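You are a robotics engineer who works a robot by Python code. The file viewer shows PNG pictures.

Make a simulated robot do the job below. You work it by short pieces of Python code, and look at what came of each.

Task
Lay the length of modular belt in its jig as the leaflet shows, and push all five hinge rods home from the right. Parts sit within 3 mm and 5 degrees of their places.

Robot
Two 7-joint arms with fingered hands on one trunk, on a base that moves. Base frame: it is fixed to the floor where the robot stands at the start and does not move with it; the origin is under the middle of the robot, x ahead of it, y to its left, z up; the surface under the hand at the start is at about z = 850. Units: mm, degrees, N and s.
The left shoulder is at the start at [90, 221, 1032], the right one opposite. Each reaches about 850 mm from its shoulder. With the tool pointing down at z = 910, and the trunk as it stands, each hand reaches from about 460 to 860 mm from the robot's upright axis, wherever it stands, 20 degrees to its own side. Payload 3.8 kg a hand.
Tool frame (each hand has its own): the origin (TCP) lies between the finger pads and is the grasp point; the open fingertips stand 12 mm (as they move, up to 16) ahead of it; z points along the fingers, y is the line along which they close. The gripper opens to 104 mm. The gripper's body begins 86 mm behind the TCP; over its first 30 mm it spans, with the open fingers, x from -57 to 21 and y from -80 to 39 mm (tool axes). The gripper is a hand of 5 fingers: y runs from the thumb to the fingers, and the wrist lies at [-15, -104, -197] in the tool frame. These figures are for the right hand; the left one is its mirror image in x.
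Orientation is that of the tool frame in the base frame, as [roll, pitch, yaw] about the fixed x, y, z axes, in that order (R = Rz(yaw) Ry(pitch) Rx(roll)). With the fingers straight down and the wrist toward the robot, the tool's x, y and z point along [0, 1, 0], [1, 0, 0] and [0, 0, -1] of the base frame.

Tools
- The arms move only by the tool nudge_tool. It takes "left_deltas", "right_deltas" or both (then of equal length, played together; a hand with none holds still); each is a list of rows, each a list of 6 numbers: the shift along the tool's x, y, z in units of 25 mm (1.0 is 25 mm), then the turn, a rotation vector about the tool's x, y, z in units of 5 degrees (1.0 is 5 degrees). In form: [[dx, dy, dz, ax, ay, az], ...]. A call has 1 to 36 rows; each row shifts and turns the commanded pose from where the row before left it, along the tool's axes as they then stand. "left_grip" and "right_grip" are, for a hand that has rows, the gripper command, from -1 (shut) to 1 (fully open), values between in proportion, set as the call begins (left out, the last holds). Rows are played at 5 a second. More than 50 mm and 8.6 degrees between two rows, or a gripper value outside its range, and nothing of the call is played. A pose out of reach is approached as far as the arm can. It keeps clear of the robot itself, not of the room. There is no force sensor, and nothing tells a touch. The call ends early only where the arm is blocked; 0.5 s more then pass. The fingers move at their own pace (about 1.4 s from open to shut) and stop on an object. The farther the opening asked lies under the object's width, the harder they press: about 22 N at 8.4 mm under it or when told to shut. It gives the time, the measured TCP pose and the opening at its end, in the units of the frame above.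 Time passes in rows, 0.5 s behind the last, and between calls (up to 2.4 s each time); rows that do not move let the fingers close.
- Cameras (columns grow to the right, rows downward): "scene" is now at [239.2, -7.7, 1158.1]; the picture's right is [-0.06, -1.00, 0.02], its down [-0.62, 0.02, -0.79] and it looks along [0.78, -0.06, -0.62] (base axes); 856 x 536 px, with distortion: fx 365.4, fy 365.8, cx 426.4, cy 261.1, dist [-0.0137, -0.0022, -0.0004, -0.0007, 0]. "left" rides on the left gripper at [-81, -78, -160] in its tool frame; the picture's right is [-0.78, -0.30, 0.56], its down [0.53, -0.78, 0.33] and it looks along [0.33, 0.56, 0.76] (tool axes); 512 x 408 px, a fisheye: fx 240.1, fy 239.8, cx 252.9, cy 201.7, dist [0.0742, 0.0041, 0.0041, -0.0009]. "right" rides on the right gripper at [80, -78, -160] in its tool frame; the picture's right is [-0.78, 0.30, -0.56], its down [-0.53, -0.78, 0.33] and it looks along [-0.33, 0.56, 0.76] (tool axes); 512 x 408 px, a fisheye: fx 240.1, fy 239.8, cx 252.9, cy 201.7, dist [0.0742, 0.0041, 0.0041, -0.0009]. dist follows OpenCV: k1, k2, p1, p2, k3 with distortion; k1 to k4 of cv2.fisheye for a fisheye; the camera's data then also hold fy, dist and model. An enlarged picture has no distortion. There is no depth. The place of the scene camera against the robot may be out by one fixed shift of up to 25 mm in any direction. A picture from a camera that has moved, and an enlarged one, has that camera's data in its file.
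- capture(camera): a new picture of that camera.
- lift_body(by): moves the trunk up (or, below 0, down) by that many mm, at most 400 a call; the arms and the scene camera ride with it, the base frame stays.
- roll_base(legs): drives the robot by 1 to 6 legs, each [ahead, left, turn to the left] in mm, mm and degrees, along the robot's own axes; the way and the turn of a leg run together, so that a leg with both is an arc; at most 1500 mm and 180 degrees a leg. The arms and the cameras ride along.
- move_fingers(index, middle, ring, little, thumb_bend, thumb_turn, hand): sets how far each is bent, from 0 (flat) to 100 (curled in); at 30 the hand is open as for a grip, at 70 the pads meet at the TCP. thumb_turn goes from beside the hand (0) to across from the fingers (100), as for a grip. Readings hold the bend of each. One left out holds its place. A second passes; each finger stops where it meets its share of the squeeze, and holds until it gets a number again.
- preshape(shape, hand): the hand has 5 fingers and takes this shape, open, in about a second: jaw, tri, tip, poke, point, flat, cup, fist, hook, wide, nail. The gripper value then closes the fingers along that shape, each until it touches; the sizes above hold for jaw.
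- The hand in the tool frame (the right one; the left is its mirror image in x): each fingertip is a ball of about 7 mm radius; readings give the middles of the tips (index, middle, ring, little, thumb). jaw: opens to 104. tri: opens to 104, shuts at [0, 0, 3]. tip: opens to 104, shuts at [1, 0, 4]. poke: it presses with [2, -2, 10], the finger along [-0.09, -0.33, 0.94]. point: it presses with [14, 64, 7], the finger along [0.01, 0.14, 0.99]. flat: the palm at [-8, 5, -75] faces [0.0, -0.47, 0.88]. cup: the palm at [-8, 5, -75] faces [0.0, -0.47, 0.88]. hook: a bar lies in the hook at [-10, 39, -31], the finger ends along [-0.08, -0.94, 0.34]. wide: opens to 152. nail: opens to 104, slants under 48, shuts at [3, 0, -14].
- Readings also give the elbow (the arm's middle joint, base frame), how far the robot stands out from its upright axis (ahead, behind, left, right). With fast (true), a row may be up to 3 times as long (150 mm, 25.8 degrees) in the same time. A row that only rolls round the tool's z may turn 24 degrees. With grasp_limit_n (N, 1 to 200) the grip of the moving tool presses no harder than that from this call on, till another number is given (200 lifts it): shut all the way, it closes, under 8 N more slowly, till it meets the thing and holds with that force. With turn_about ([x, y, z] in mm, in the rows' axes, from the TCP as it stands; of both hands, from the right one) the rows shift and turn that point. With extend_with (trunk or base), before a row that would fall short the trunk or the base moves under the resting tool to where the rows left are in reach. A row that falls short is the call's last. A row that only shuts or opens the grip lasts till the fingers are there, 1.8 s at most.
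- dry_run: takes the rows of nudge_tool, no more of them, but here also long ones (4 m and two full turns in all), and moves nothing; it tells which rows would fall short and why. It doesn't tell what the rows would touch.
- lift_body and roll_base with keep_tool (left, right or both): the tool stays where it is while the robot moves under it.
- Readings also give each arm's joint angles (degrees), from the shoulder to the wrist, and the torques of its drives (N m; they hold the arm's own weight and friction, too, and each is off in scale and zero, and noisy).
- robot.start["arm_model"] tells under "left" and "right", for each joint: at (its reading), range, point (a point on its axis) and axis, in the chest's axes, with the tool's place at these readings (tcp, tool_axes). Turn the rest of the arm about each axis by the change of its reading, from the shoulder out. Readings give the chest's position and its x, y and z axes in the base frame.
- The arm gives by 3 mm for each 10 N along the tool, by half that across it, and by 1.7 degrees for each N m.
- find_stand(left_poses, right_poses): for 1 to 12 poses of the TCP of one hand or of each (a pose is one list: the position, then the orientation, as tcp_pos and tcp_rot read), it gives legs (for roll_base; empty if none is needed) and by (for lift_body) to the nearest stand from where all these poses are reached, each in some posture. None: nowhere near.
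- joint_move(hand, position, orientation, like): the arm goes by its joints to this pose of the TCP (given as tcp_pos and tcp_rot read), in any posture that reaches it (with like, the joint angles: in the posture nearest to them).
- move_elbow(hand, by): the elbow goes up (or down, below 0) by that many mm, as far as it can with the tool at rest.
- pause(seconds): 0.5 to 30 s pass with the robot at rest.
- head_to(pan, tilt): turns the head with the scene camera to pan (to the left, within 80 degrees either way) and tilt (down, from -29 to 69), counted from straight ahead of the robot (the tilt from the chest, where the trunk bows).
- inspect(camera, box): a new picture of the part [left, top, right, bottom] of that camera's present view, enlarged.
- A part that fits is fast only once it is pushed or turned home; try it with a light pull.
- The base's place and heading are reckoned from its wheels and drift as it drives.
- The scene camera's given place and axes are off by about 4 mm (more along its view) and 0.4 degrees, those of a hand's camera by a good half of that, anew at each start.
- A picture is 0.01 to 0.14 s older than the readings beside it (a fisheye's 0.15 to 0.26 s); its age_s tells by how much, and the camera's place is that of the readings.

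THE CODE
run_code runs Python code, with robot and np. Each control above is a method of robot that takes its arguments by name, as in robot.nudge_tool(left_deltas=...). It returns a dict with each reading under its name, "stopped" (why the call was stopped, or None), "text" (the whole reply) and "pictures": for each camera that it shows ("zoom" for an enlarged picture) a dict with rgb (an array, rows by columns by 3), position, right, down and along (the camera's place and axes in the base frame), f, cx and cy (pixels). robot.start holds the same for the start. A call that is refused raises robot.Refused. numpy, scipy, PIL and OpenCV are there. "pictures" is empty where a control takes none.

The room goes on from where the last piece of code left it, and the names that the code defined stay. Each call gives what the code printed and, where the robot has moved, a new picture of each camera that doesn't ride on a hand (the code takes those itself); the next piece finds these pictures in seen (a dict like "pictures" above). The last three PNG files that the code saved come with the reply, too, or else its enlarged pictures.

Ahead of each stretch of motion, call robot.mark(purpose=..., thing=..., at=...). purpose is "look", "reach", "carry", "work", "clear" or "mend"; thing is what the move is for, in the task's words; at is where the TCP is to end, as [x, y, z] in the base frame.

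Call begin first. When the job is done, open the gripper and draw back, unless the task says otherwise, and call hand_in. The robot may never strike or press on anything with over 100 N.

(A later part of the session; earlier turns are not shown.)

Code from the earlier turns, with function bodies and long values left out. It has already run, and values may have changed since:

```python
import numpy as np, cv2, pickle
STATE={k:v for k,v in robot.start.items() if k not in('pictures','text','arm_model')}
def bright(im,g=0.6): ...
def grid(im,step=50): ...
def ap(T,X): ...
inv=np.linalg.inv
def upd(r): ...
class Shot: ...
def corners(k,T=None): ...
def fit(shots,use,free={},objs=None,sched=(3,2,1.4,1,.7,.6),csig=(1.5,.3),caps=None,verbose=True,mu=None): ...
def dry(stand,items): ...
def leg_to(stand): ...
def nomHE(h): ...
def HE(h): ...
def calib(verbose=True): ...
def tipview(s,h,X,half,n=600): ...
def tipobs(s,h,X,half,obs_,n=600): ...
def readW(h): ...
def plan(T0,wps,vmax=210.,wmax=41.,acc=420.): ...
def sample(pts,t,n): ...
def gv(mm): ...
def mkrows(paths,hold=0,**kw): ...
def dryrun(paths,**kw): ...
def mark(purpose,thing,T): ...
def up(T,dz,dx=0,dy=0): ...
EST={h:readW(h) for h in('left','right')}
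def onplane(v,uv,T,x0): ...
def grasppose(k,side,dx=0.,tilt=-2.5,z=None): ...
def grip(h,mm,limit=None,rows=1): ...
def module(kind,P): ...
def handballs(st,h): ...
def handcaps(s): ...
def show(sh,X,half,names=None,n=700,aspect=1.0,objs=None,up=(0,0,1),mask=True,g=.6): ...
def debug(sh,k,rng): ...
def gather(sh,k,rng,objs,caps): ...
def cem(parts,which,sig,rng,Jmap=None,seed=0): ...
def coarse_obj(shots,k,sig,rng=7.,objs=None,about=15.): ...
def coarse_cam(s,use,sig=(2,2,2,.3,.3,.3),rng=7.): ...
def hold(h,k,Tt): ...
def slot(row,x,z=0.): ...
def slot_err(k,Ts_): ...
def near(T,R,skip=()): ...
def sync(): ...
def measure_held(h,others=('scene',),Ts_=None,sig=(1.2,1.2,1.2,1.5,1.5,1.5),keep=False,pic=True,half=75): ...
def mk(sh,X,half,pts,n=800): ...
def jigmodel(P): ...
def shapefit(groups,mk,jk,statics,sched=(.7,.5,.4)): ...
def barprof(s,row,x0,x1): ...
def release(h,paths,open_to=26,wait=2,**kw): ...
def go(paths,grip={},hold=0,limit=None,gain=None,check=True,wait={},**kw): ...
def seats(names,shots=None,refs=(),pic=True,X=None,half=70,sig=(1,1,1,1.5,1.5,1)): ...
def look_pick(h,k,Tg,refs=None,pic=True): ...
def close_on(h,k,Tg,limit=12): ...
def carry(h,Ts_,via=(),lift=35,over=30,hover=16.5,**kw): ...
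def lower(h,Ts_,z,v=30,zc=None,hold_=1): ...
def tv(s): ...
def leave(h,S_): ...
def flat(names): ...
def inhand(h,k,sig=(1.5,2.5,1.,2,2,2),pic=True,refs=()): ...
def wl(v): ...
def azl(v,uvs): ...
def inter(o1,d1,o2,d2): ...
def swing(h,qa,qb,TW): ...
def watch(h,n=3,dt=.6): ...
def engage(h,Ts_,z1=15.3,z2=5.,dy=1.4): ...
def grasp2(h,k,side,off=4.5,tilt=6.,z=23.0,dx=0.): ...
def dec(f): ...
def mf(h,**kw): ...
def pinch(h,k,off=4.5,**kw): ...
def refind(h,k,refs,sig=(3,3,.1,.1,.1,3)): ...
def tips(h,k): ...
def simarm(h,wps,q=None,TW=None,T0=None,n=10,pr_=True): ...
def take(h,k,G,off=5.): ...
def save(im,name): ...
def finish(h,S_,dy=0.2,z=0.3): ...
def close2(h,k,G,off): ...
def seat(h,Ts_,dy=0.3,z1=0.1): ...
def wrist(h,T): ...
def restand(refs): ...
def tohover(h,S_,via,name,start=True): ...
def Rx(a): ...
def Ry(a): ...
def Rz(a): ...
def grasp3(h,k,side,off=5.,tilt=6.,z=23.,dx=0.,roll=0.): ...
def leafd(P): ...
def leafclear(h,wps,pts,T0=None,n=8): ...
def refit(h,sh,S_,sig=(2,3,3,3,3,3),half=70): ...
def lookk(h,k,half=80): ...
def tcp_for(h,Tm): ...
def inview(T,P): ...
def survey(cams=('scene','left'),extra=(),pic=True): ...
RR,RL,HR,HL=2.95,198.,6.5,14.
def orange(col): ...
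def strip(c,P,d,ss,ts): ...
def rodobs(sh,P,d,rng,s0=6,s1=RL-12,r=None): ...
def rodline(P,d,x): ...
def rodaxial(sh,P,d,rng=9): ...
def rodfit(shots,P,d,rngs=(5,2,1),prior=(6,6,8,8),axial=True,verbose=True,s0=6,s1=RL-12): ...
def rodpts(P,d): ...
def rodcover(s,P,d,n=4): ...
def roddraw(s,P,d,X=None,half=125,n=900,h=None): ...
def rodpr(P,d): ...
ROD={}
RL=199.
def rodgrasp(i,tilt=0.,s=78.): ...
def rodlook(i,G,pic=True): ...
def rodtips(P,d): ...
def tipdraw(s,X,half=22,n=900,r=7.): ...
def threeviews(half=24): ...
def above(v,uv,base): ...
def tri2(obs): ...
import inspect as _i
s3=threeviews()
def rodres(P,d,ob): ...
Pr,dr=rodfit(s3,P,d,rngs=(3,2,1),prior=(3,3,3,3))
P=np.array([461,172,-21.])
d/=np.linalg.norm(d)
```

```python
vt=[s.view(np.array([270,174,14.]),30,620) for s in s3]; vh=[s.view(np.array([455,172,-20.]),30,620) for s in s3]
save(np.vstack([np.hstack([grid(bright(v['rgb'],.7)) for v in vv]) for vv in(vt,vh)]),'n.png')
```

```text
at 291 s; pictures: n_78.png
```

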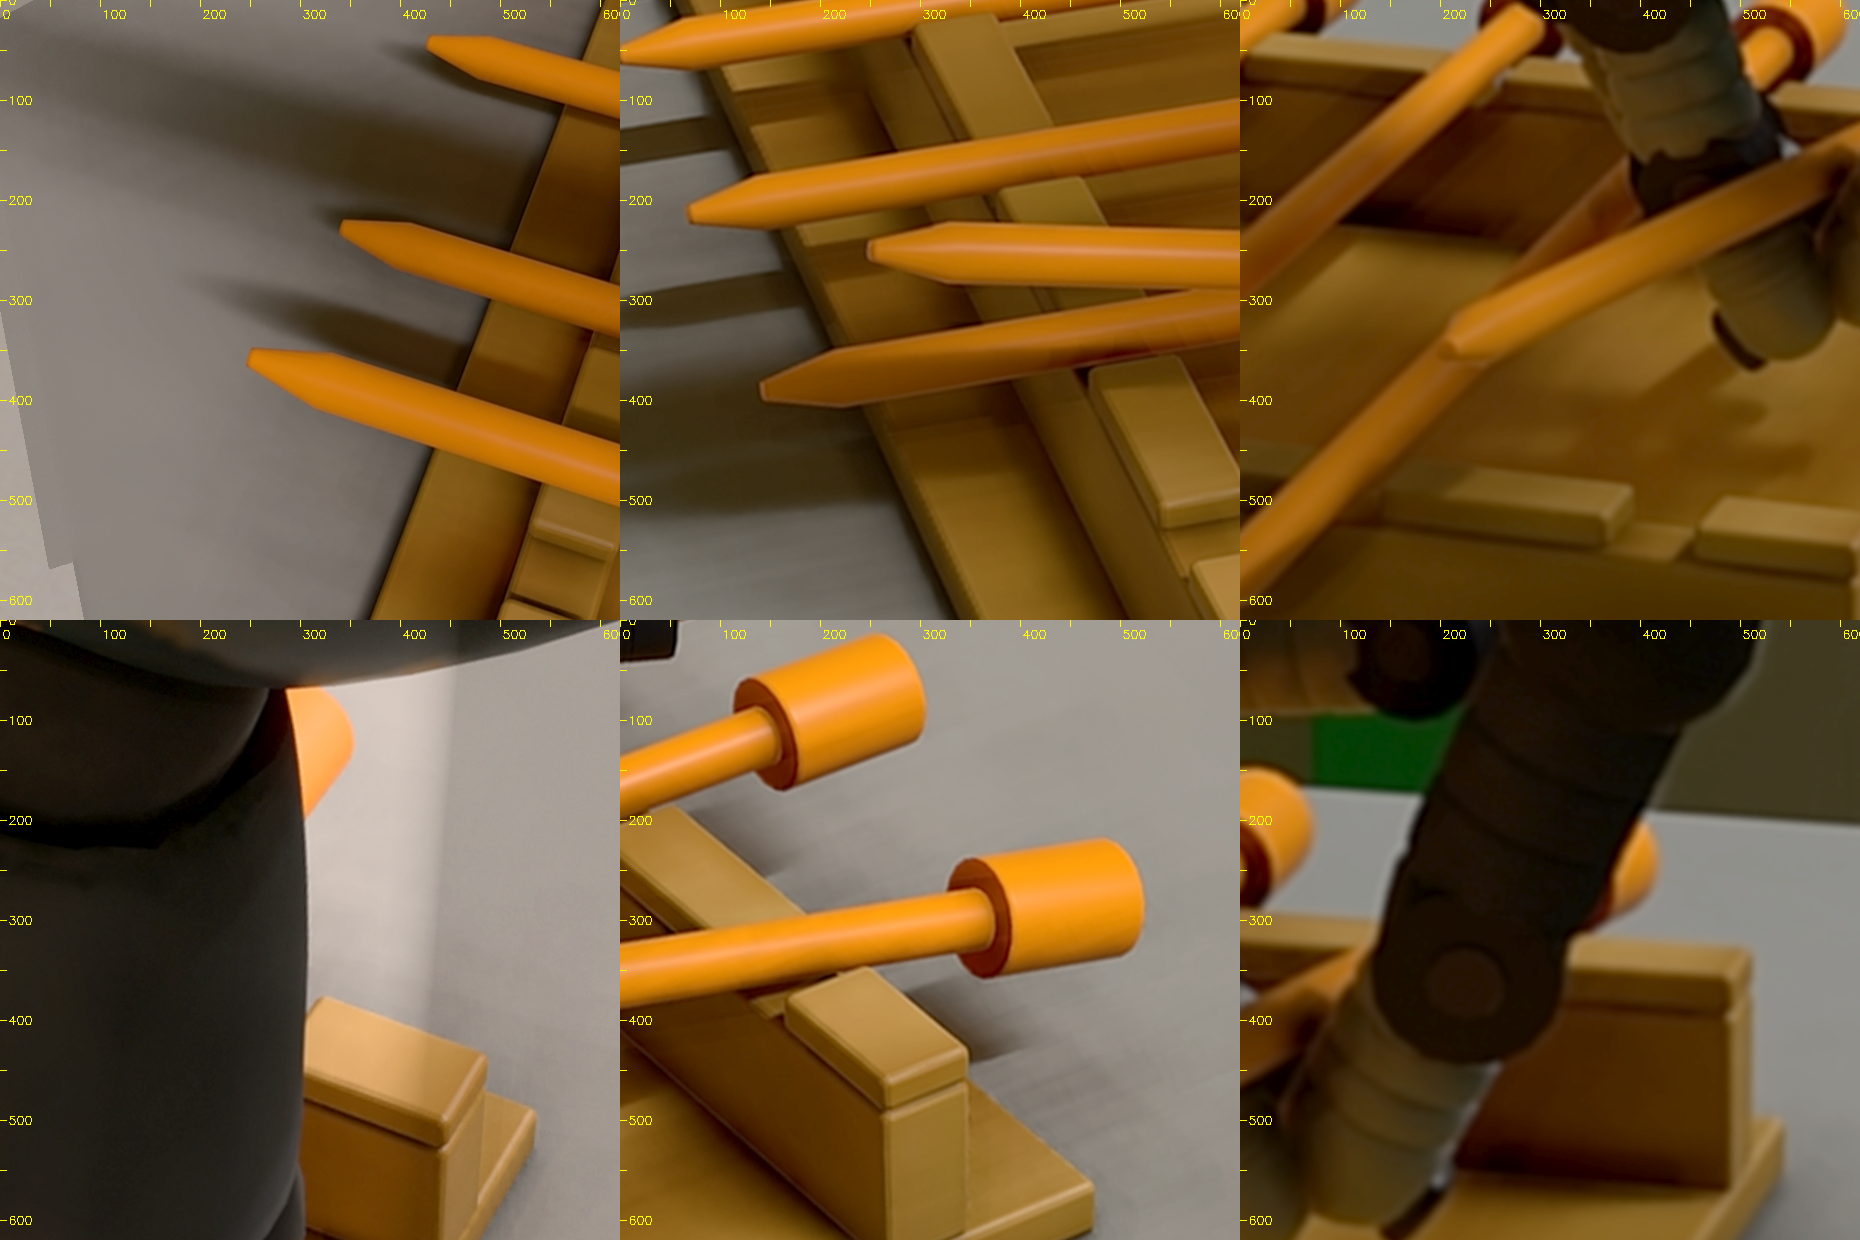

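```python
print([ (s.cam, s.base.get('age_s')) for s in s3])
upd(robot.pause(seconds=0.5)); print(STATE['time_s'],STATE['right_bend'],STATE['right_fingertips'])
s3=threeviews()
P=np.array([461,172,-21.]); d=np.array([-196,5.7,36]); d/=np.linalg.norm(d)
for s in s3: rodcover(s,P,d,n=3)
vt=[s.view(np.array([270,174,14.]),30,620) for s in s3]; vh=[s.view(np.array([365,172,-5.]),125,620) for s in s3]
save(np.vstack([np.hstack([grid(bright(v['rgb'],.7)) for v in vv]) for vv in(vt,vh)]),'n.png')
```

```text
[('right', 0.244), ('scene', 0.051), ('left', 0.157)]
291.9 [69.0, 69.0, 95.0, 96.0, 73.0, 100.0] [[7.0, 7.1, 4.0], [-11.2, 9.0, 3.6], [-24.7, -6.7, -54.1], [-35.7, -8.0, -61.1], [0.1, -2.4, 1.4]]
at 292 s; pictures: scene, tp_79.png, n_80.png
```

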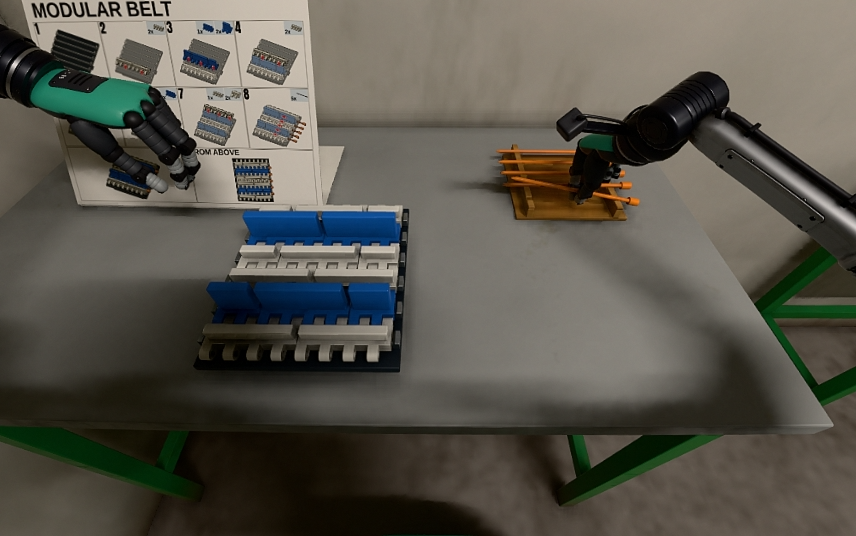

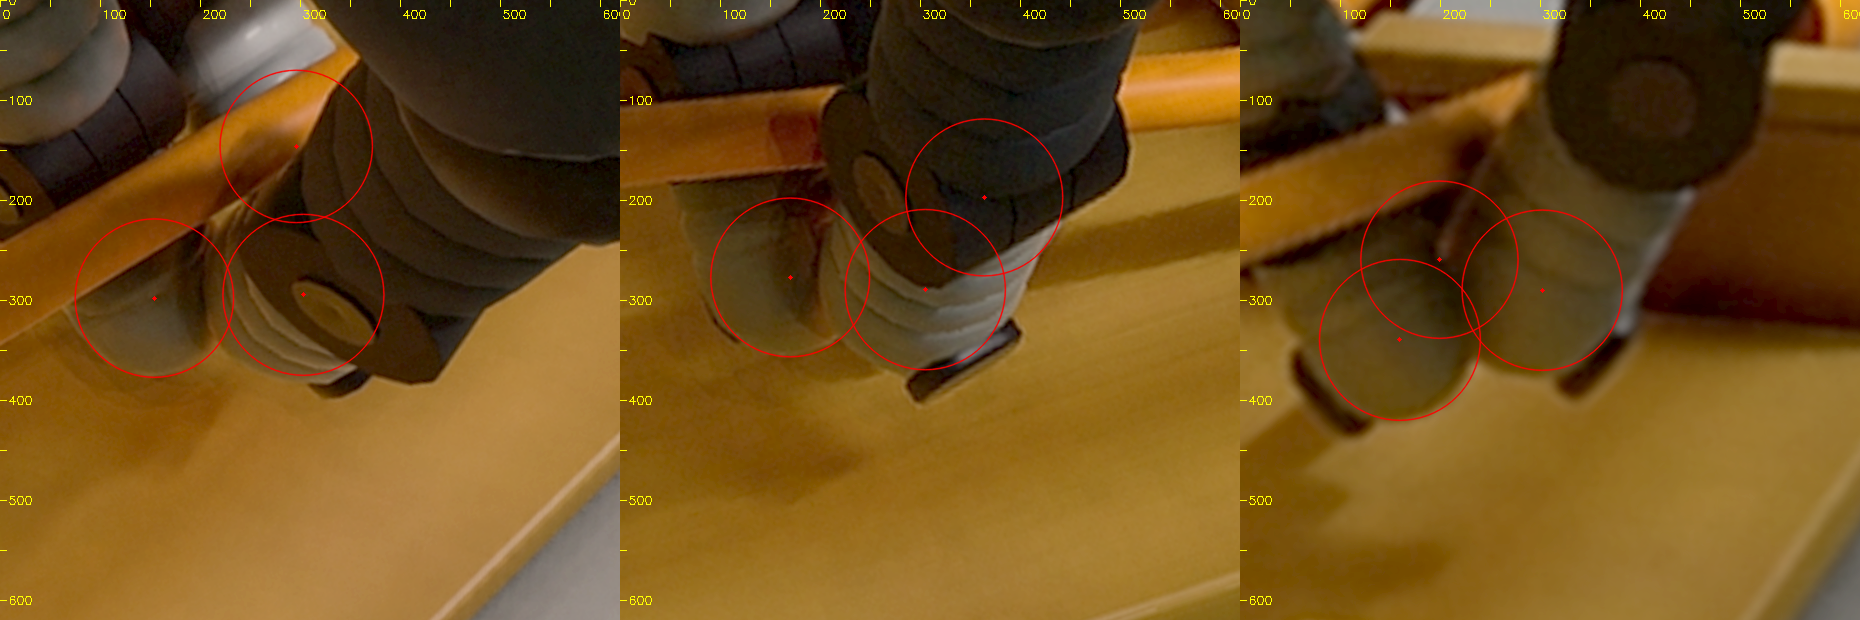

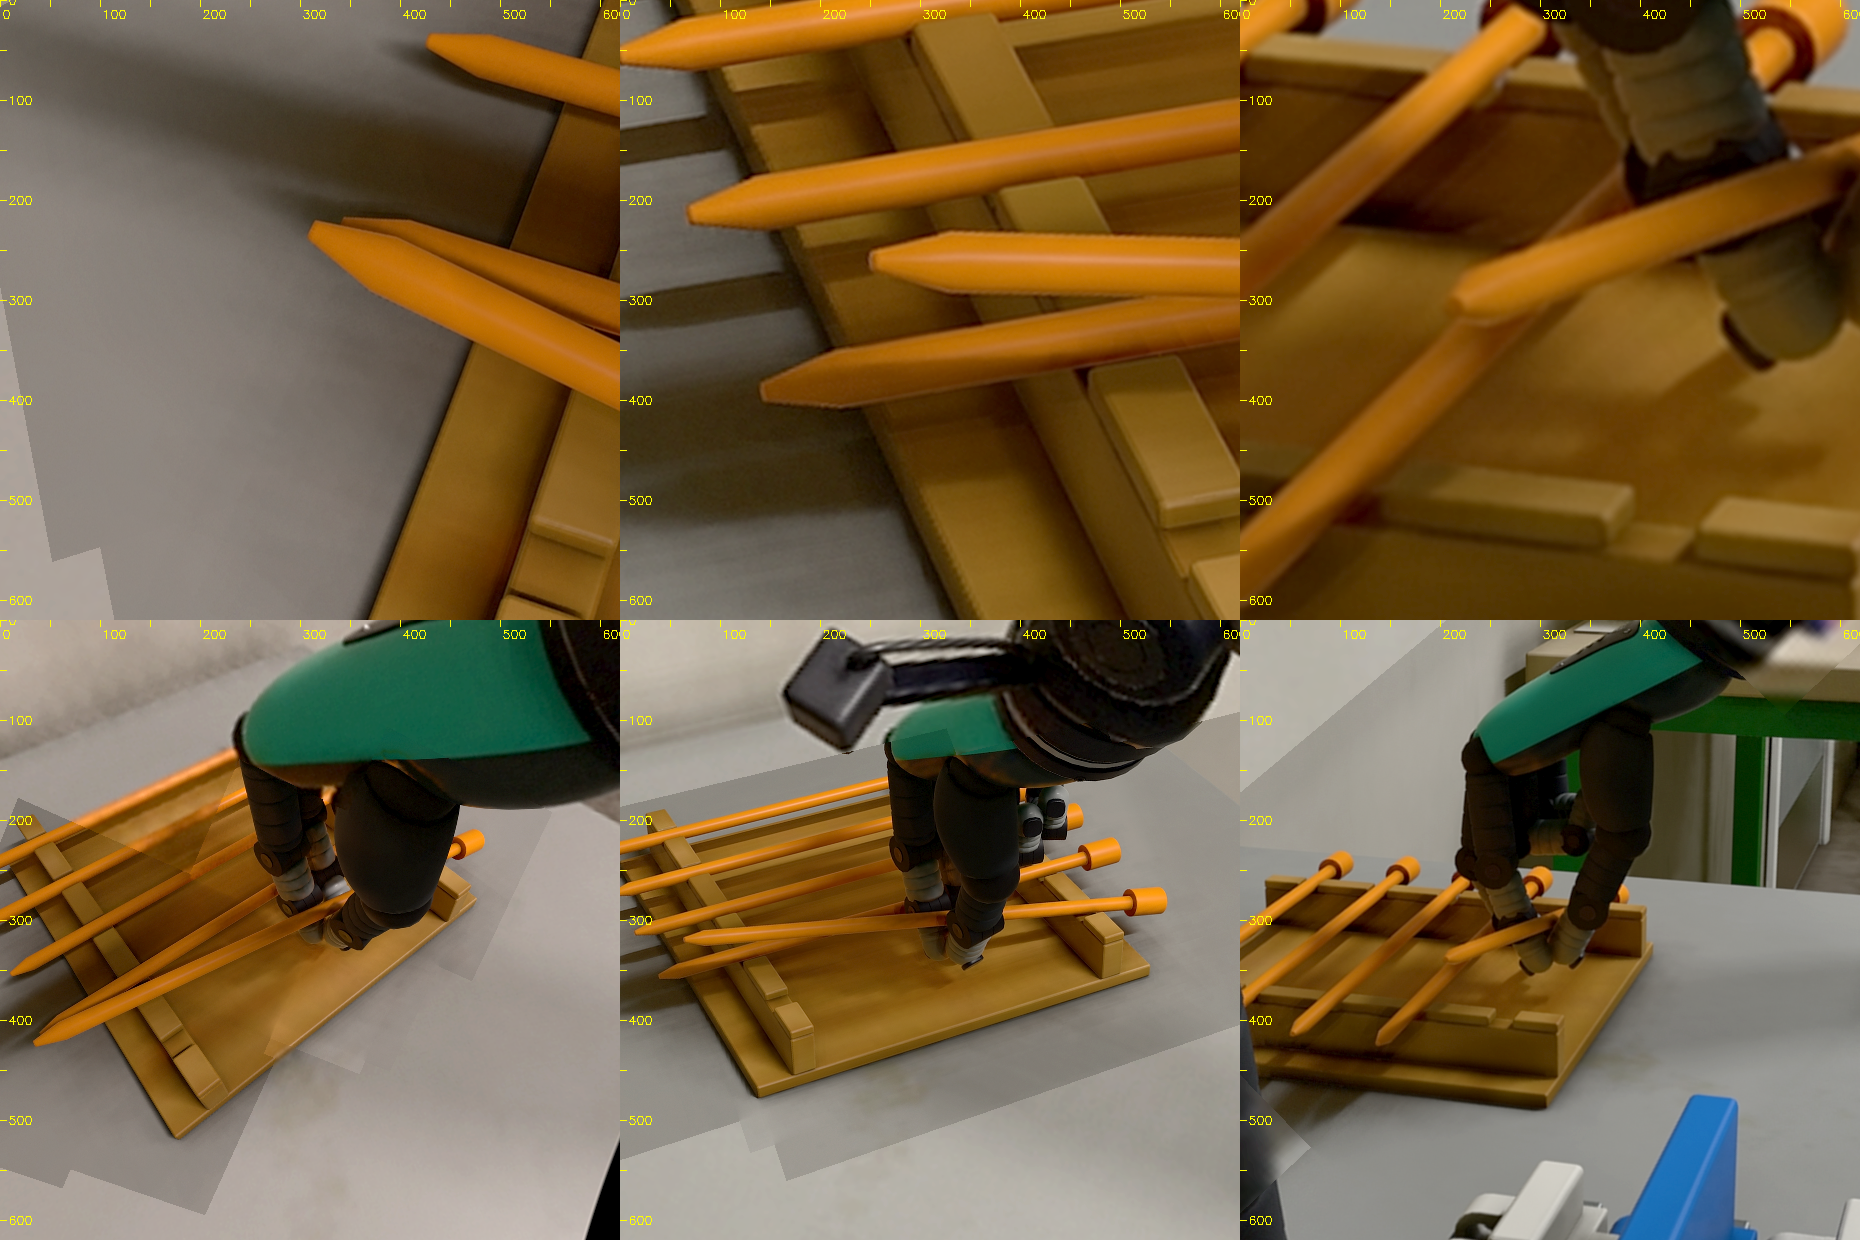

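```python
tip=tri2(list(zip(vt,[(313,229),(252,260),(217,303)]))); print(tip)
P=np.array([460,171,-21.]); d=tip-P; d/=np.linalg.norm(d); P=tip-d*RL
Pr,dr=rodfit(s3,P,d,rngs=(3,2,1),prior=(3,3,3,3)); print(rodpr(Pr,dr)); rodtips(Pr,dr)
for x_ in(440,380,300): print(x_,(Pr+dr*(x_-Pr[0])/dr[0]).round(1))
for i in(2,3,4,5):
    for s in s3: rodcover(s,*ROD[i],n=2)
    q=rodfit(s3,np.array([460.5,171.5+34*(i-1),-17.1]),np.array([-1.,0,0]),rngs=(3,2,1),prior=(3,.3,3,.05)); print(i,rodpr(*q))
save(np.hstack([roddraw(s,Pr,dr,n=640) for s in s3]),'r.png')
```

```text
[266.89 182.55  14.72]
  right n=61 s=7..162 mean 0.03 rms 0.20 width 6.01
  scene n=91 s=7..184 mean -0.09 rms 0.19 width 6.00
  left n=96 s=64..167 mean 0.07 rms 0.28 width 6.22
  head [[2.0, 13.4], [1.9, 14.0], [2.0, 13.5]] tip [0.2, 8.0] sd [0.07 0.05 0.28 0.2 ]
tip [264.89 183.35  14.37] head [460.51 170.5  -19.85] yaw 3.76 pitch 9.90
tips from rod (s, side, up) [[86.7, 2.2, -15.2], [69.0, 5.3, -11.7], [79.8, -6.8, -11.3]]
440 [440.  171.8 -16.3]
380 [380.  175.8  -5.8]
300 [300.  181.    8.2]
  right n=99 s=67..164 mean -0.01 rms 0.20 width 6.07
  scene n=129 s=7..184 mean -0.01 rms 0.37 width 6.03
  left n=203 s=7..184 mean -0.02 rms 0.40 width 5.83
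  head [[1.2, 14.4], [1.2, 14.4], [1.2, 14.4], [1.3, 14.5]] tip [2.4, 2.5, 6.4, 7.6] sd [0.09 0.09 0.08 0.05]
2 tip [259.69 206.39 -17.08] head [458.69 206.02 -17.03] yaw 0.11 pitch -0.01
  right n=168 s=19..184 mean -0.03 rms 0.20 width 5.79
  scene n=268 s=79..184 mean -0.02 rms 0.14 width 5.83
  left n=350 s=12..184 mean 0.02 rms 0.26 width 5.87
  head [] tip [-1.0, -1.0, 0.2, 0.2, 0.2] sd [0.12 0.11 0.08 0.05]
3 tip [261.33 238.69 -16.43] head [460.33 238.68 -16.45] yaw 0.00 pitch 0.01
  right n=228 s=34..184 mean 0.06 rms 0.22 width 5.68
  scene n=369 s=67..184 mean 0.03 rms 0.17 width 5.66
  left n=341 s=12..169 mean -0.05 rms 0.24 width 5.60
  head [] tip [-0.8, -0.8, -0.7, -0.1, -0.1, -0.1, -0.0] sd [0.17 0.13 0.1  0.05]
4 tip [261.62 272.04 -17.14] head [460.62 271.46 -17.15] yaw 0.17 pitch 0.00
  right n=315 s=42..184 mean 0.27 rms 0.42 width 6.49
  scene n=406 s=12..184 mean 0.02 rms 0.19 width 5.67
  left n=289 s=9..112 mean -0.17 rms 0.36 width 5.80
  head [] tip [-1.4, -1.3, -1.3, 0.6, 0.6, 0.6, 0.6, 0.6] sd [0.33 0.23 0.11 0.05]
5 tip [260.91 302.49 -15.15] head [459.91 302.71 -15.17] yaw -0.06 pitch 0.00
at 292 s; pictures: r_81.png
```

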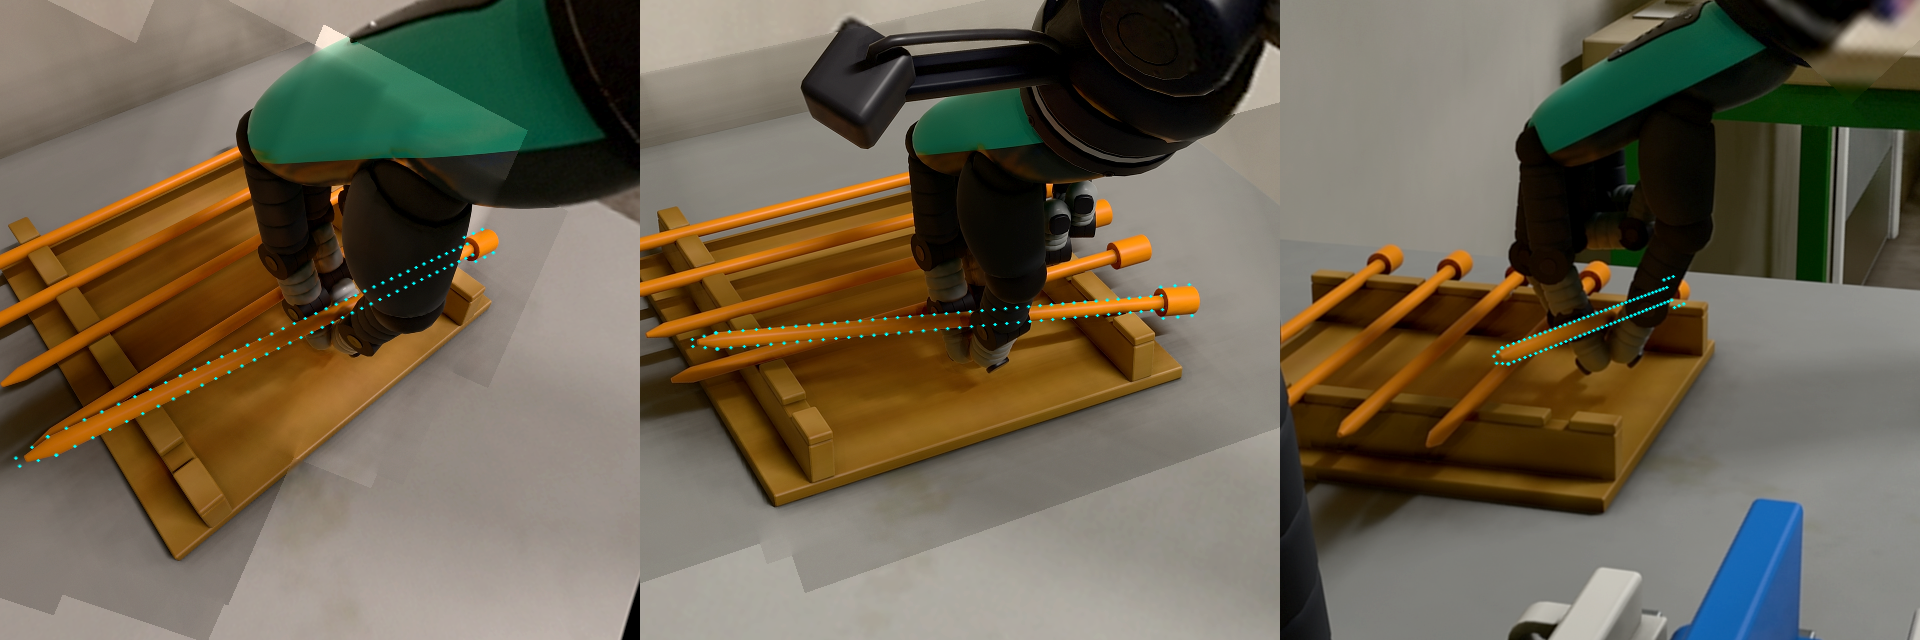

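```python
mark('mend','hinge rod',EST['right'])
mf('right',index=68,middle=68,thumb_bend=67.5)
print(STATE['time_s'])
def look3(P,d,prior=(3,3,3,3),rngs=(4,2,1),pic=True,n=3,cams=('right','scene','left')):
    out=[]
    for cam in cams:
        s=Shot(cam)
        if cam=='right': s.T=EST['right']@HE('right'); s.T0=s.T.copy()
        else:
            ref=['J','WL2','BS2','BL2','WL4','WL1','BL1']
            for j in ref: s.cover(corners(j),tile=(214,134) if cam=='scene' else (135,135))
            coarse_cam(s,ref); fit([s],ref,sched=(1,.7,.5),verbose=False)
        rodcover(s,P,d,n=n); out.append(s)
    Pr,dr=rodfit(out,P,d,rngs=rngs,prior=prior); print(rodpr(Pr,dr)); rodtips(Pr,dr)
    if pic: save(np.hstack([roddraw(s,Pr,dr,n=640) for s in out]),'r.png')
    return Pr,dr,out
```

```text
t 292.8 gap 7.6 [67.0, 68.0, 95.0, 96.0, 68.0, 100.0] [[6.2, 10.1, 4.8], [-11.6, 8.9, 3.3], [-0.5, -12.3, 3.1]]
292.8
at 293 s; pictures: scene
```

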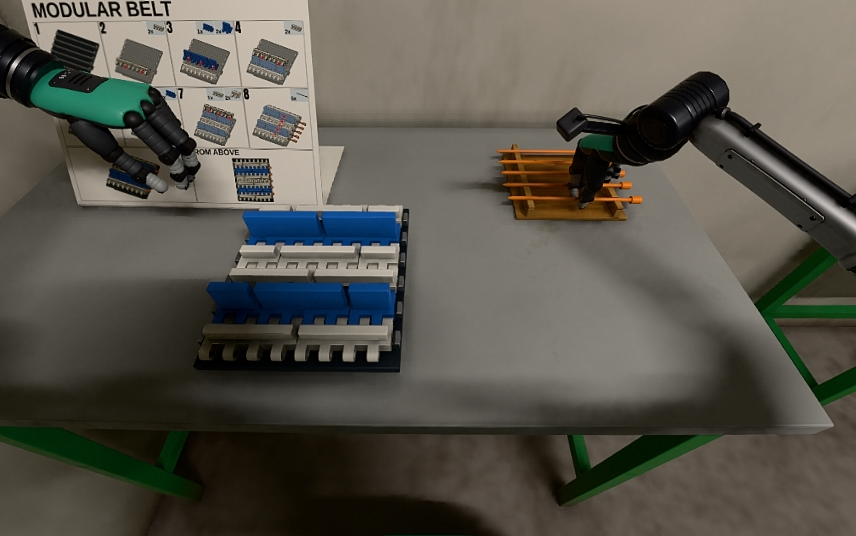

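```python
Pr,dr,s3=look3(np.array([462,171.5,-17.1]),np.array([-1.,0,0]))
print(STATE['time_s'],STATE['right_bend'],STATE['right_fingertips'])
for x_ in(440,380,300): print(x_,(Pr+dr*(x_-Pr[0])/dr[0]).round(1))
```

```text
right n=78 s=67..184 mean 0.07 rms 0.23 width 5.96
  scene n=110 s=7..184 mean 0.03 rms 0.28 width 5.67
  left n=127 s=74..184 mean -0.02 rms 0.22 width 5.73
  head [[-1.8, 13.6], [-1.3, 14.1], [-1.3, 14.2]] tip [-2.2, -1.9] sd [0.07 0.09 0.16 0.18]
tip [264.81 173.63 -17.88] head [463.78 170.16 -17.56] yaw 1.00 pitch -0.09
tips from rod (s, side, up) [[90.4, 9.8, -3.0], [72.6, 8.9, -1.5], [83.3, -12.5, -1.3]]
292.8 [67.0, 68.0, 95.0, 96.0, 68.0, 100.0] [[6.2, 10.1, 4.8], [-11.6, 8.9, 3.3], [-24.7, -6.7, -54.1], [-35.7, -8.0, -61.1], [-0.5, -12.3, 3.1]]
440 [440.  170.6 -17.6]
380 [380.  171.6 -17.7]
300 [300.  173.  -17.8]
at 293 s; pictures: r_82.png
```

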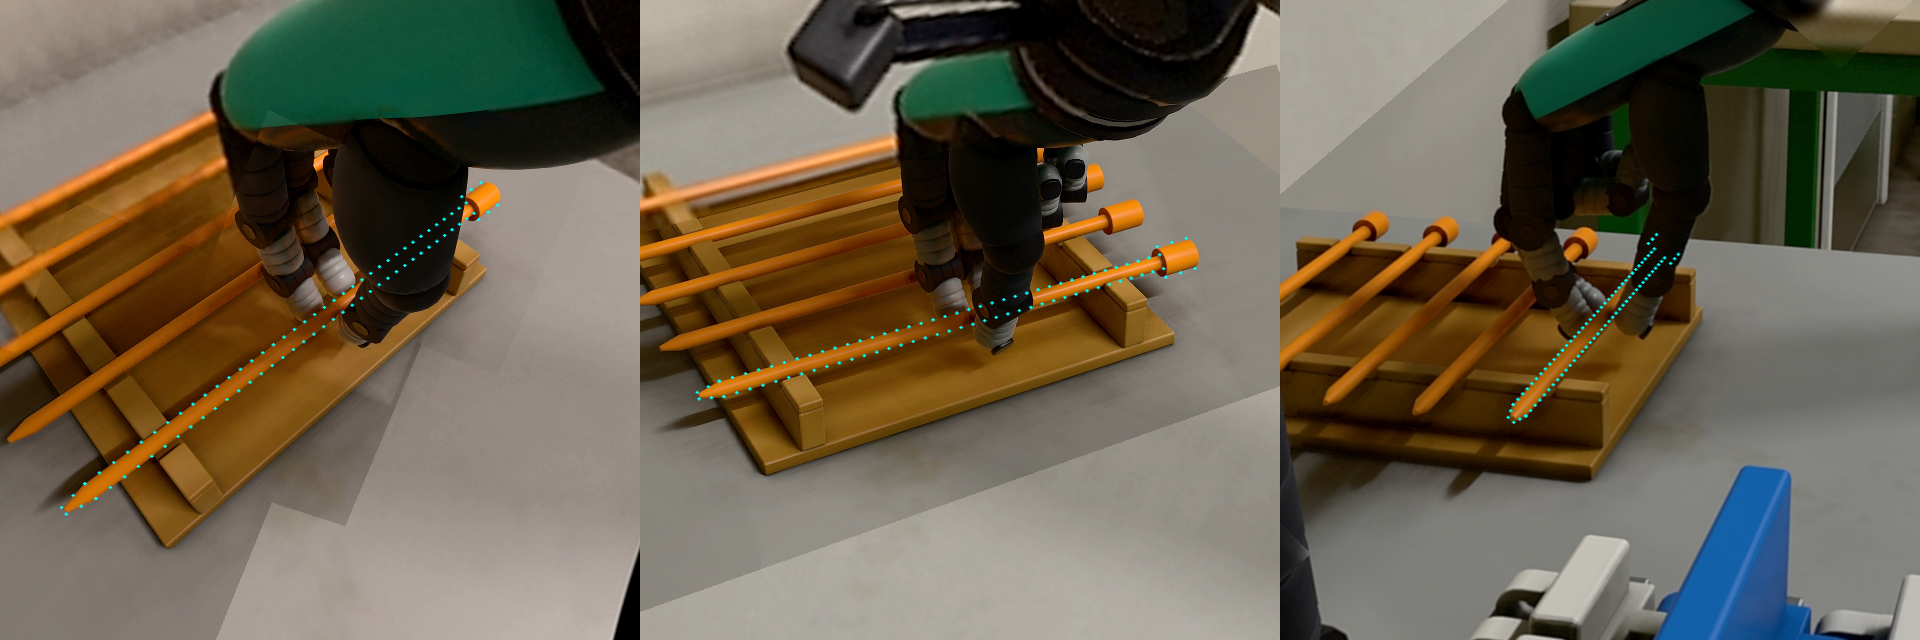

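```python
ROD[1]=(Pr,dr)
RTOOL=np.array([0,-0.2,3.6])
G=rodgrasp(1,0.,s=82.); print(G[:3,3].round(1), gv(0), gv(13))
mark('mend','hinge rod',G)
go({'right':[G]},grip={'right':13},hold=1)
print(STATE['right_shape'],STATE['right_bend'],STATE['right_fingertips'])
Pr,dr,s3=look3(*ROD[1],rngs=(2,1),pic=False)
s3=threeviews()
```

```text
[381.8 171.8 -14.1] -1.0 -0.75
right rows 3 at [381.8 171.8 -14.1] err [ 0.45  1.14 -0.41 -0.1  -0.1  -0.09] gap 11.5 elbow [ 552. -220.  136.]
tri [64.0, 65.0, 95.0, 96.0, 65.0, 100.0] [[8.5, 13.6, 3.9], [-9.1, 13.6, 3.5], [-24.7, -6.7, -54.1], [-35.7, -8.0, -61.1], [-0.1, -14.4, 3.2]]
  right n=73 s=72..184 mean -0.01 rms 0.17 width 5.88
  scene n=122 s=7..184 mean -0.02 rms 0.24 width 5.67
  left n=122 s=89..184 mean 0.03 rms 0.27 width 5.75
  head [[0.6, 12.2], [1.6, 13.7], [1.5, 14.2]] tip [-0.9, -0.4] sd [0.06 0.08 0.16 0.18]
tip [264.3  174.68 -18.8 ] head [463.2  168.79 -16.42] yaw 1.70 pitch -0.69
tips from rod (s, side, up) [[90.1, 14.1, -0.5], [72.5, 14.3, -0.3], [81.2, -13.8, 0.1]]
at 294 s; pictures: scene, tp_83.png
```

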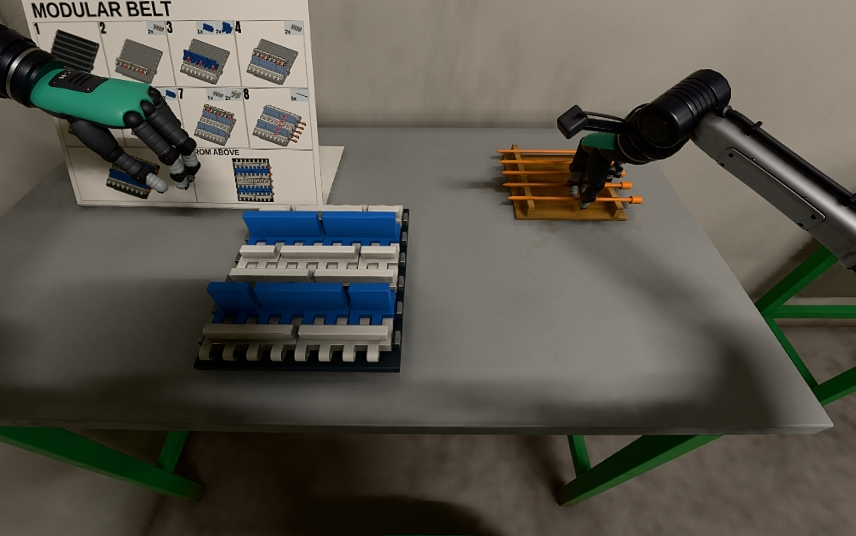

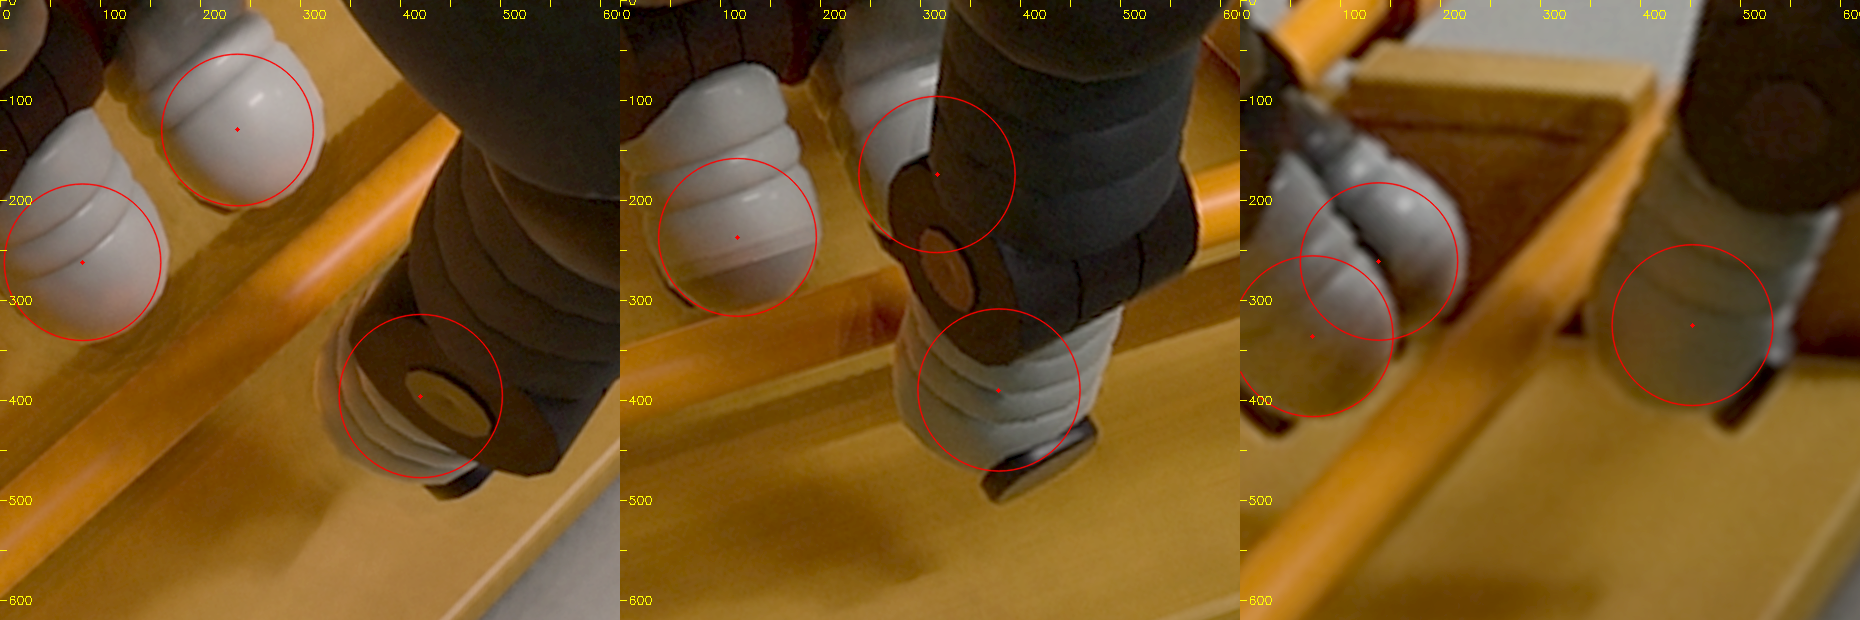

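```python
mark('mend','hinge rod',EST['right'])
grip('right',0,limit=5,rows=1)
```

```text
t 294.9 gap 1.5 [69.0, 69.0, 98.0, 99.0, 69.0, 100.0] [[8.7, 7.3, 3.9], [-9.8, 9.0, 3.8], [-24.8, -6.9, -60.1], [-35.5, -7.9, -65.1], [-0.2, -9.2, 2.9]]
at 295 s; pictures: scene
```

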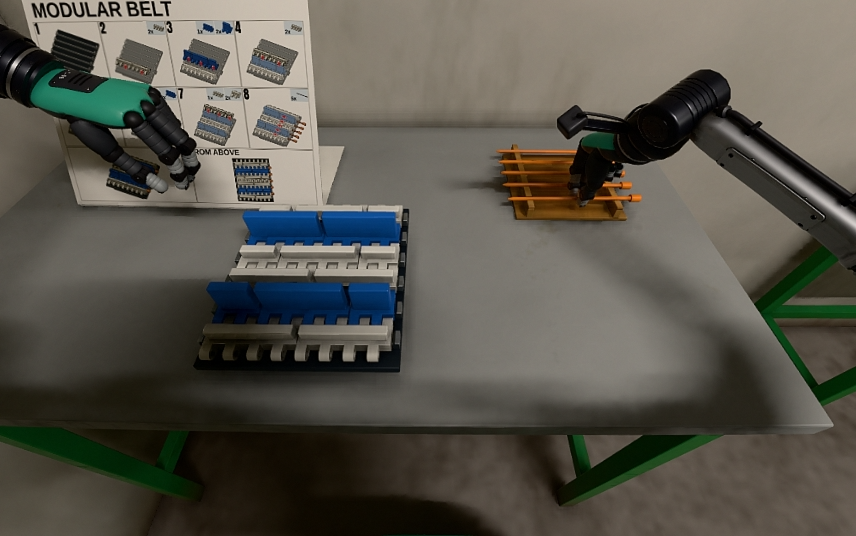

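```python
s3=threeviews()
print(STATE['time_s'],STATE['right_finger_gap'],STATE['right_bend'],STATE['right_fingertips'])
for s in s3: rodcover(s,*ROD[1],n=3)
Pr,dr=rodfit(s3,*ROD[1],rngs=(4,2,1),prior=(3,3,3,3)); print(rodpr(Pr,dr)); rodtips(Pr,dr)
save(np.hstack([roddraw(s,Pr,dr,n=640) for s in s3]),'r.png')
```

```text
294.9 1.5 [69.0, 69.0, 98.0, 99.0, 69.0, 100.0] [[8.7, 7.3, 3.9], [-9.8, 9.0, 3.8], [-24.8, -6.9, -60.1], [-35.5, -7.9, -65.1], [-0.2, -9.2, 2.9]]
  right n=88 s=72..184 mean 0.02 rms 0.27 width 5.86
  scene n=164 s=7..184 mean -0.02 rms 0.20 width 5.66
  left n=193 s=67..174 mean 0.01 rms 0.24 width 5.88
  head [[-0.7, 14.4], [0.3, 14.3], [0.4, 13.9]] tip [-0.2, 0.2] sd [0.06 0.08 0.15 0.16]
tip [264.59 170.12 -16.98] head [463.56 173.71 -17.16] yaw -1.03 pitch 0.05
tips from rod (s, side, up) [[90.2, 7.2, -0.9], [71.7, 8.2, -0.8], [81.9, -9.6, 0.1]]
at 295 s; pictures: tp_84.png, r_85.png
```

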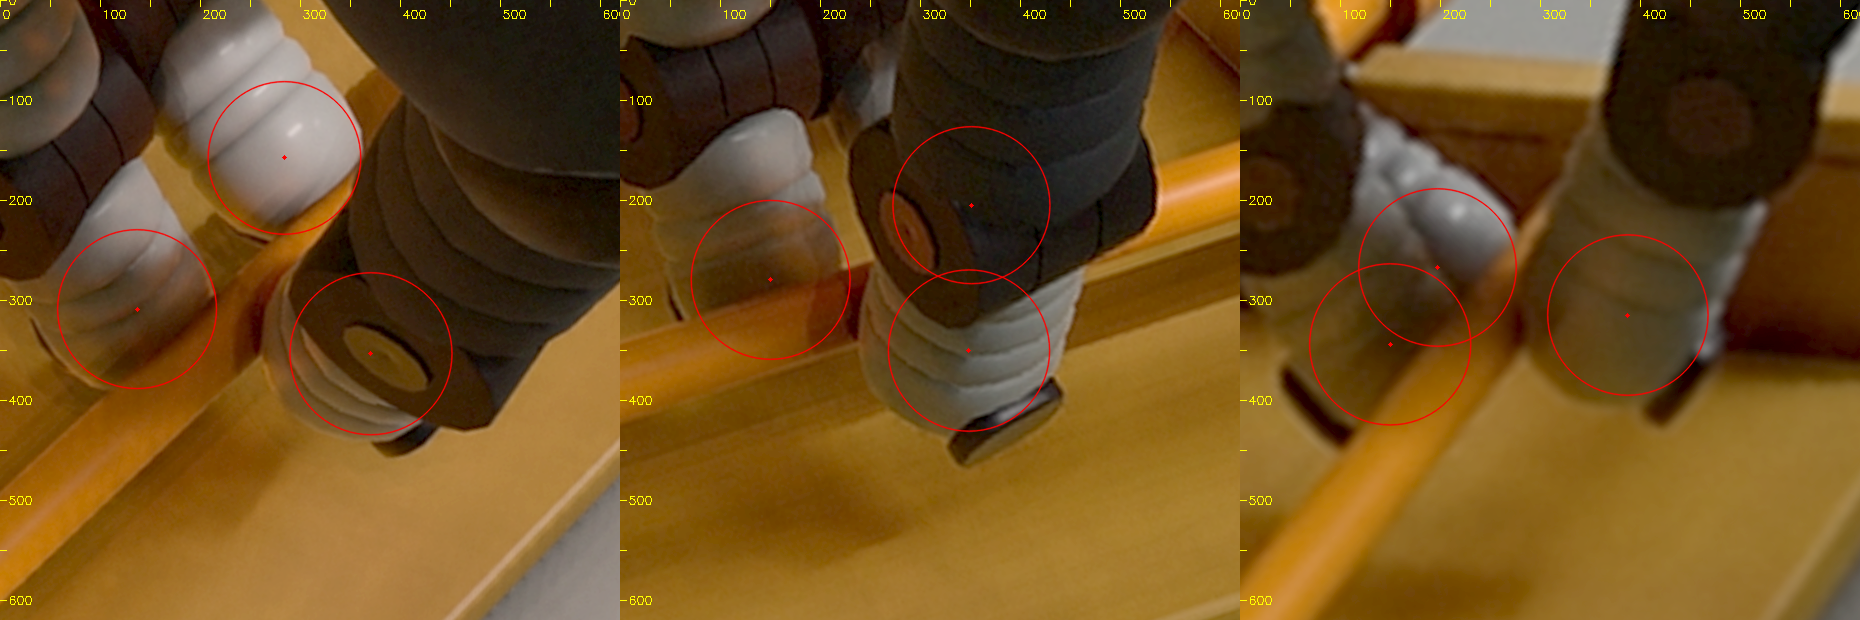

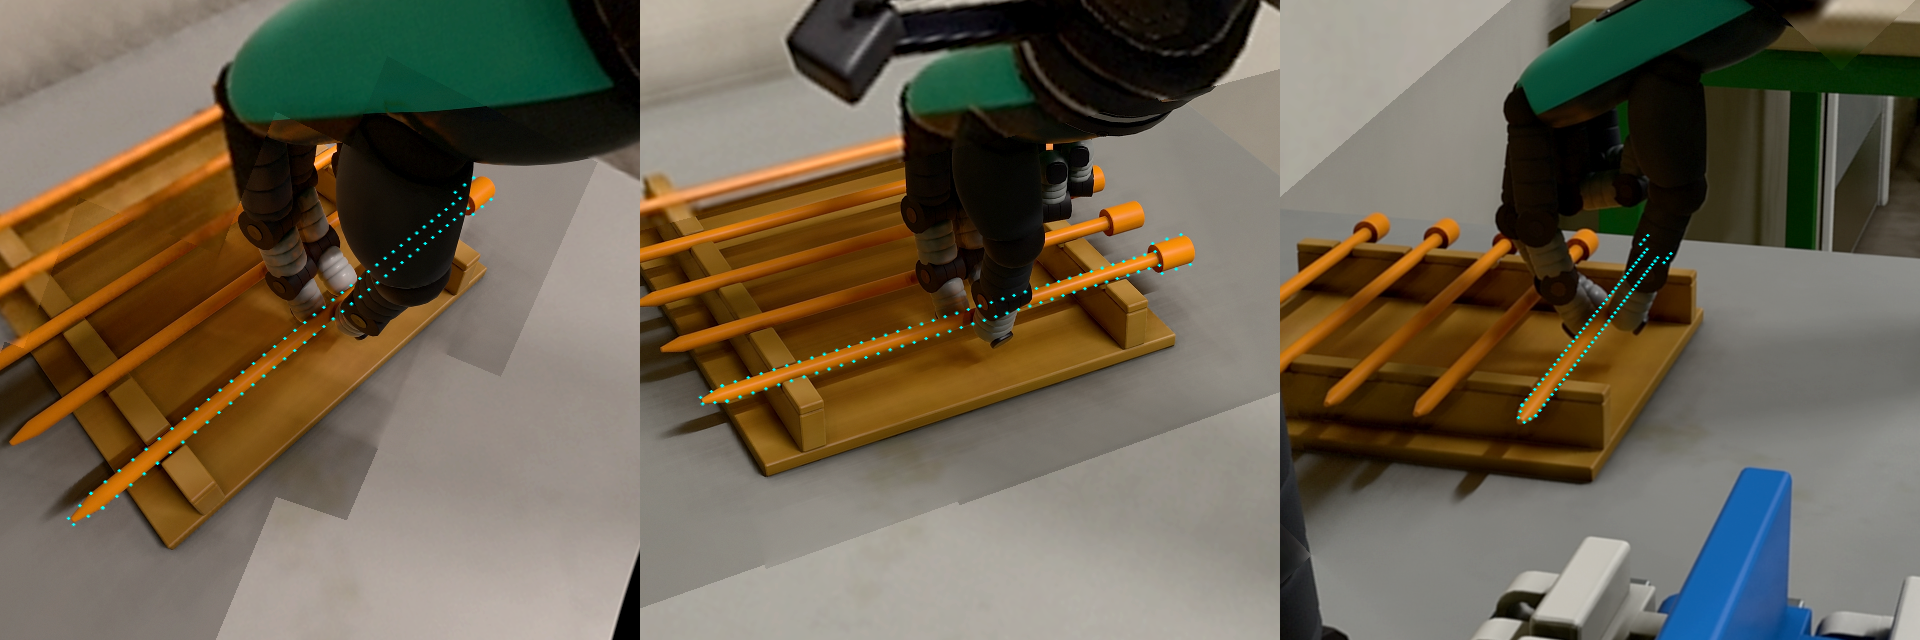

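```python
RH={}
def sethold(P,d): RH['P']=ap(inv(EST['right']),P); RH['d']=EST['right'][:3,:3].T@d; print('in tool: d',RH['d'].round(4),'at x=0',(RH['P']-RH['d']*RH['P'][0]/RH['d'][0]).round(2),'s',round(-RH['P'][0]/RH['d'][0],1))
def rodnow(): return ap(EST['right'],RH['P']),EST['right'][:3,:3]@RH['d']
sethold(Pr,dr)
print(dec(plan)[:1500])
T=up(EST['right'],16); mark('carry','hinge rod',T)
go({'right':[(T,45,0)]},hold=1)
Pr,dr,s3=look3(*rodnow(),rngs=(5,3,1.5,1),prior=(3,3,8,8)); sethold(Pr,dr)
print(STATE['time_s'],STATE['right_finger_gap'],STATE['right_bend'],STATE['right_fingertips'])
```

```text
in tool: d [ 1.   -0.04 -0.  ] at x=0 [0.   0.45 2.99] s 81.8

 T0 l1 ->P; l0 ->V; l0 ->B; 
 wps get_ite for_ite ->w; 
 isinstance w tuple (2) to_bool if? w jump_fo w t1 ->w; 
 P .append|self w 0 [] (1) pop_top V .append|self len w (1) 1 bool(>) if? w 1 [] to_bool if? w 1 [] jump_fo vmax (1) pop_top B .append|self len w (1) 2 bool(>) if? w 2 [] jump_fo 45.0 (1) pop_top jump_ba 
 end_for pop_top 
 vmax, wmax / ->k; 
 k t1 <fn> make_fu set_fun ->ln; 
 range len V (1) (1) get_ite i swap l0 swap get_ite for_ite ->i, ln; P, i [] P, i 1 + [] (2) list_ap jump_ba end_for pop_top ->L; ->i; T0 l1 ->pts, V; 0 [] l1 ->vs, T0; ->start; 
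 range len V (1) (1) get_ite for_ite ->i; 
 i len V (1) 1 - == ->last; 
 last to_bool if? 0 jump_fo min B, i [] L, i [] i to_bool if? 0.5 jump_fo 0.9 * (2) ->b1; last to_bool if? 0 jump_fo min B, i [] L, i 1 + [] i 2 + len V (1) bool(<) if? 0.5 jump_fo 0.9 * (2) ->b2; 
 interp P, i [] P, i 1 + [] 1 b1 L, i [] / - (3) ->end; max 2 int ln start end (2) 2 / (1) (2) ->n; 
 np .linspace|self 0 1 n 1 + (3) 1 None binary_ get_ite for_ite ->u; pts .append|self interp start end u (3) (1) pop_top vs .append|self V, i [] (1) pop_top jump_ba end_for pop_top 
 end ->start; 
 last to_bool if? jump_ba b1 0 bool(>) if? jump_ba 
 interp P, i 1 + [] P, i 2 + [] b2 L, i 1 + [] / (3) ->nx; max 4 int b1 b2 + 2 / (1) (2) ->n; 
 np .linspace|self 0 1 n 1 + (3) 1 None binary_ get_ite for_ite ->u; 
 pts .append|self interp interp end P, i 1 + [] u (3) interp P, i 1 + [] nx u (3) u (3) (1) pop_top vs .append|self V, i [] 1 u - * V, i 1 + [] u
right rows 4 at [381.8 171.8   1.9] err [ 0.09  0.22 -0.11 -0.1  -0.1  -0.09] gap 1.2 elbow [ 551. -217.  140.]
  right n=104 s=72..184 mean -0.12 rms 0.20 width 5.78
  scene n=65 s=27..184 mean -0.07 rms 0.10 width 5.82
  left n=55 s=67..184 mean 0.59 rms 0.66 width 5.82
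  head [[0.6, 13.7]] tip [-0.2, 0.3] sd [0.07 0.08 0.16 0.16]
tip [264.39 166.54  -2.17] head [463.18 175.65  -1.3 ] yaw -2.62 pitch -0.25
tips from rod (s, side, up) [[89.7, 7.7, -0.3], [71.1, 8.2, -0.3], [81.9, -9.3, 0.7]]
in tool: d [ 1.   -0.06  0.  ] at x=0 [0.   0.13 3.56] s 81.5
295.9 1.2 [69.0, 69.0, 100.0, 100.0, 69.0, 100.0] [[8.7, 7.3, 3.9], [-9.8, 9.0, 3.8], [-25.2, -6.2, -63.4], [-36.2, -7.3, -69.0], [-0.2, -9.2, 2.9]]
at 296 s; pictures: scene, r_86.png
```

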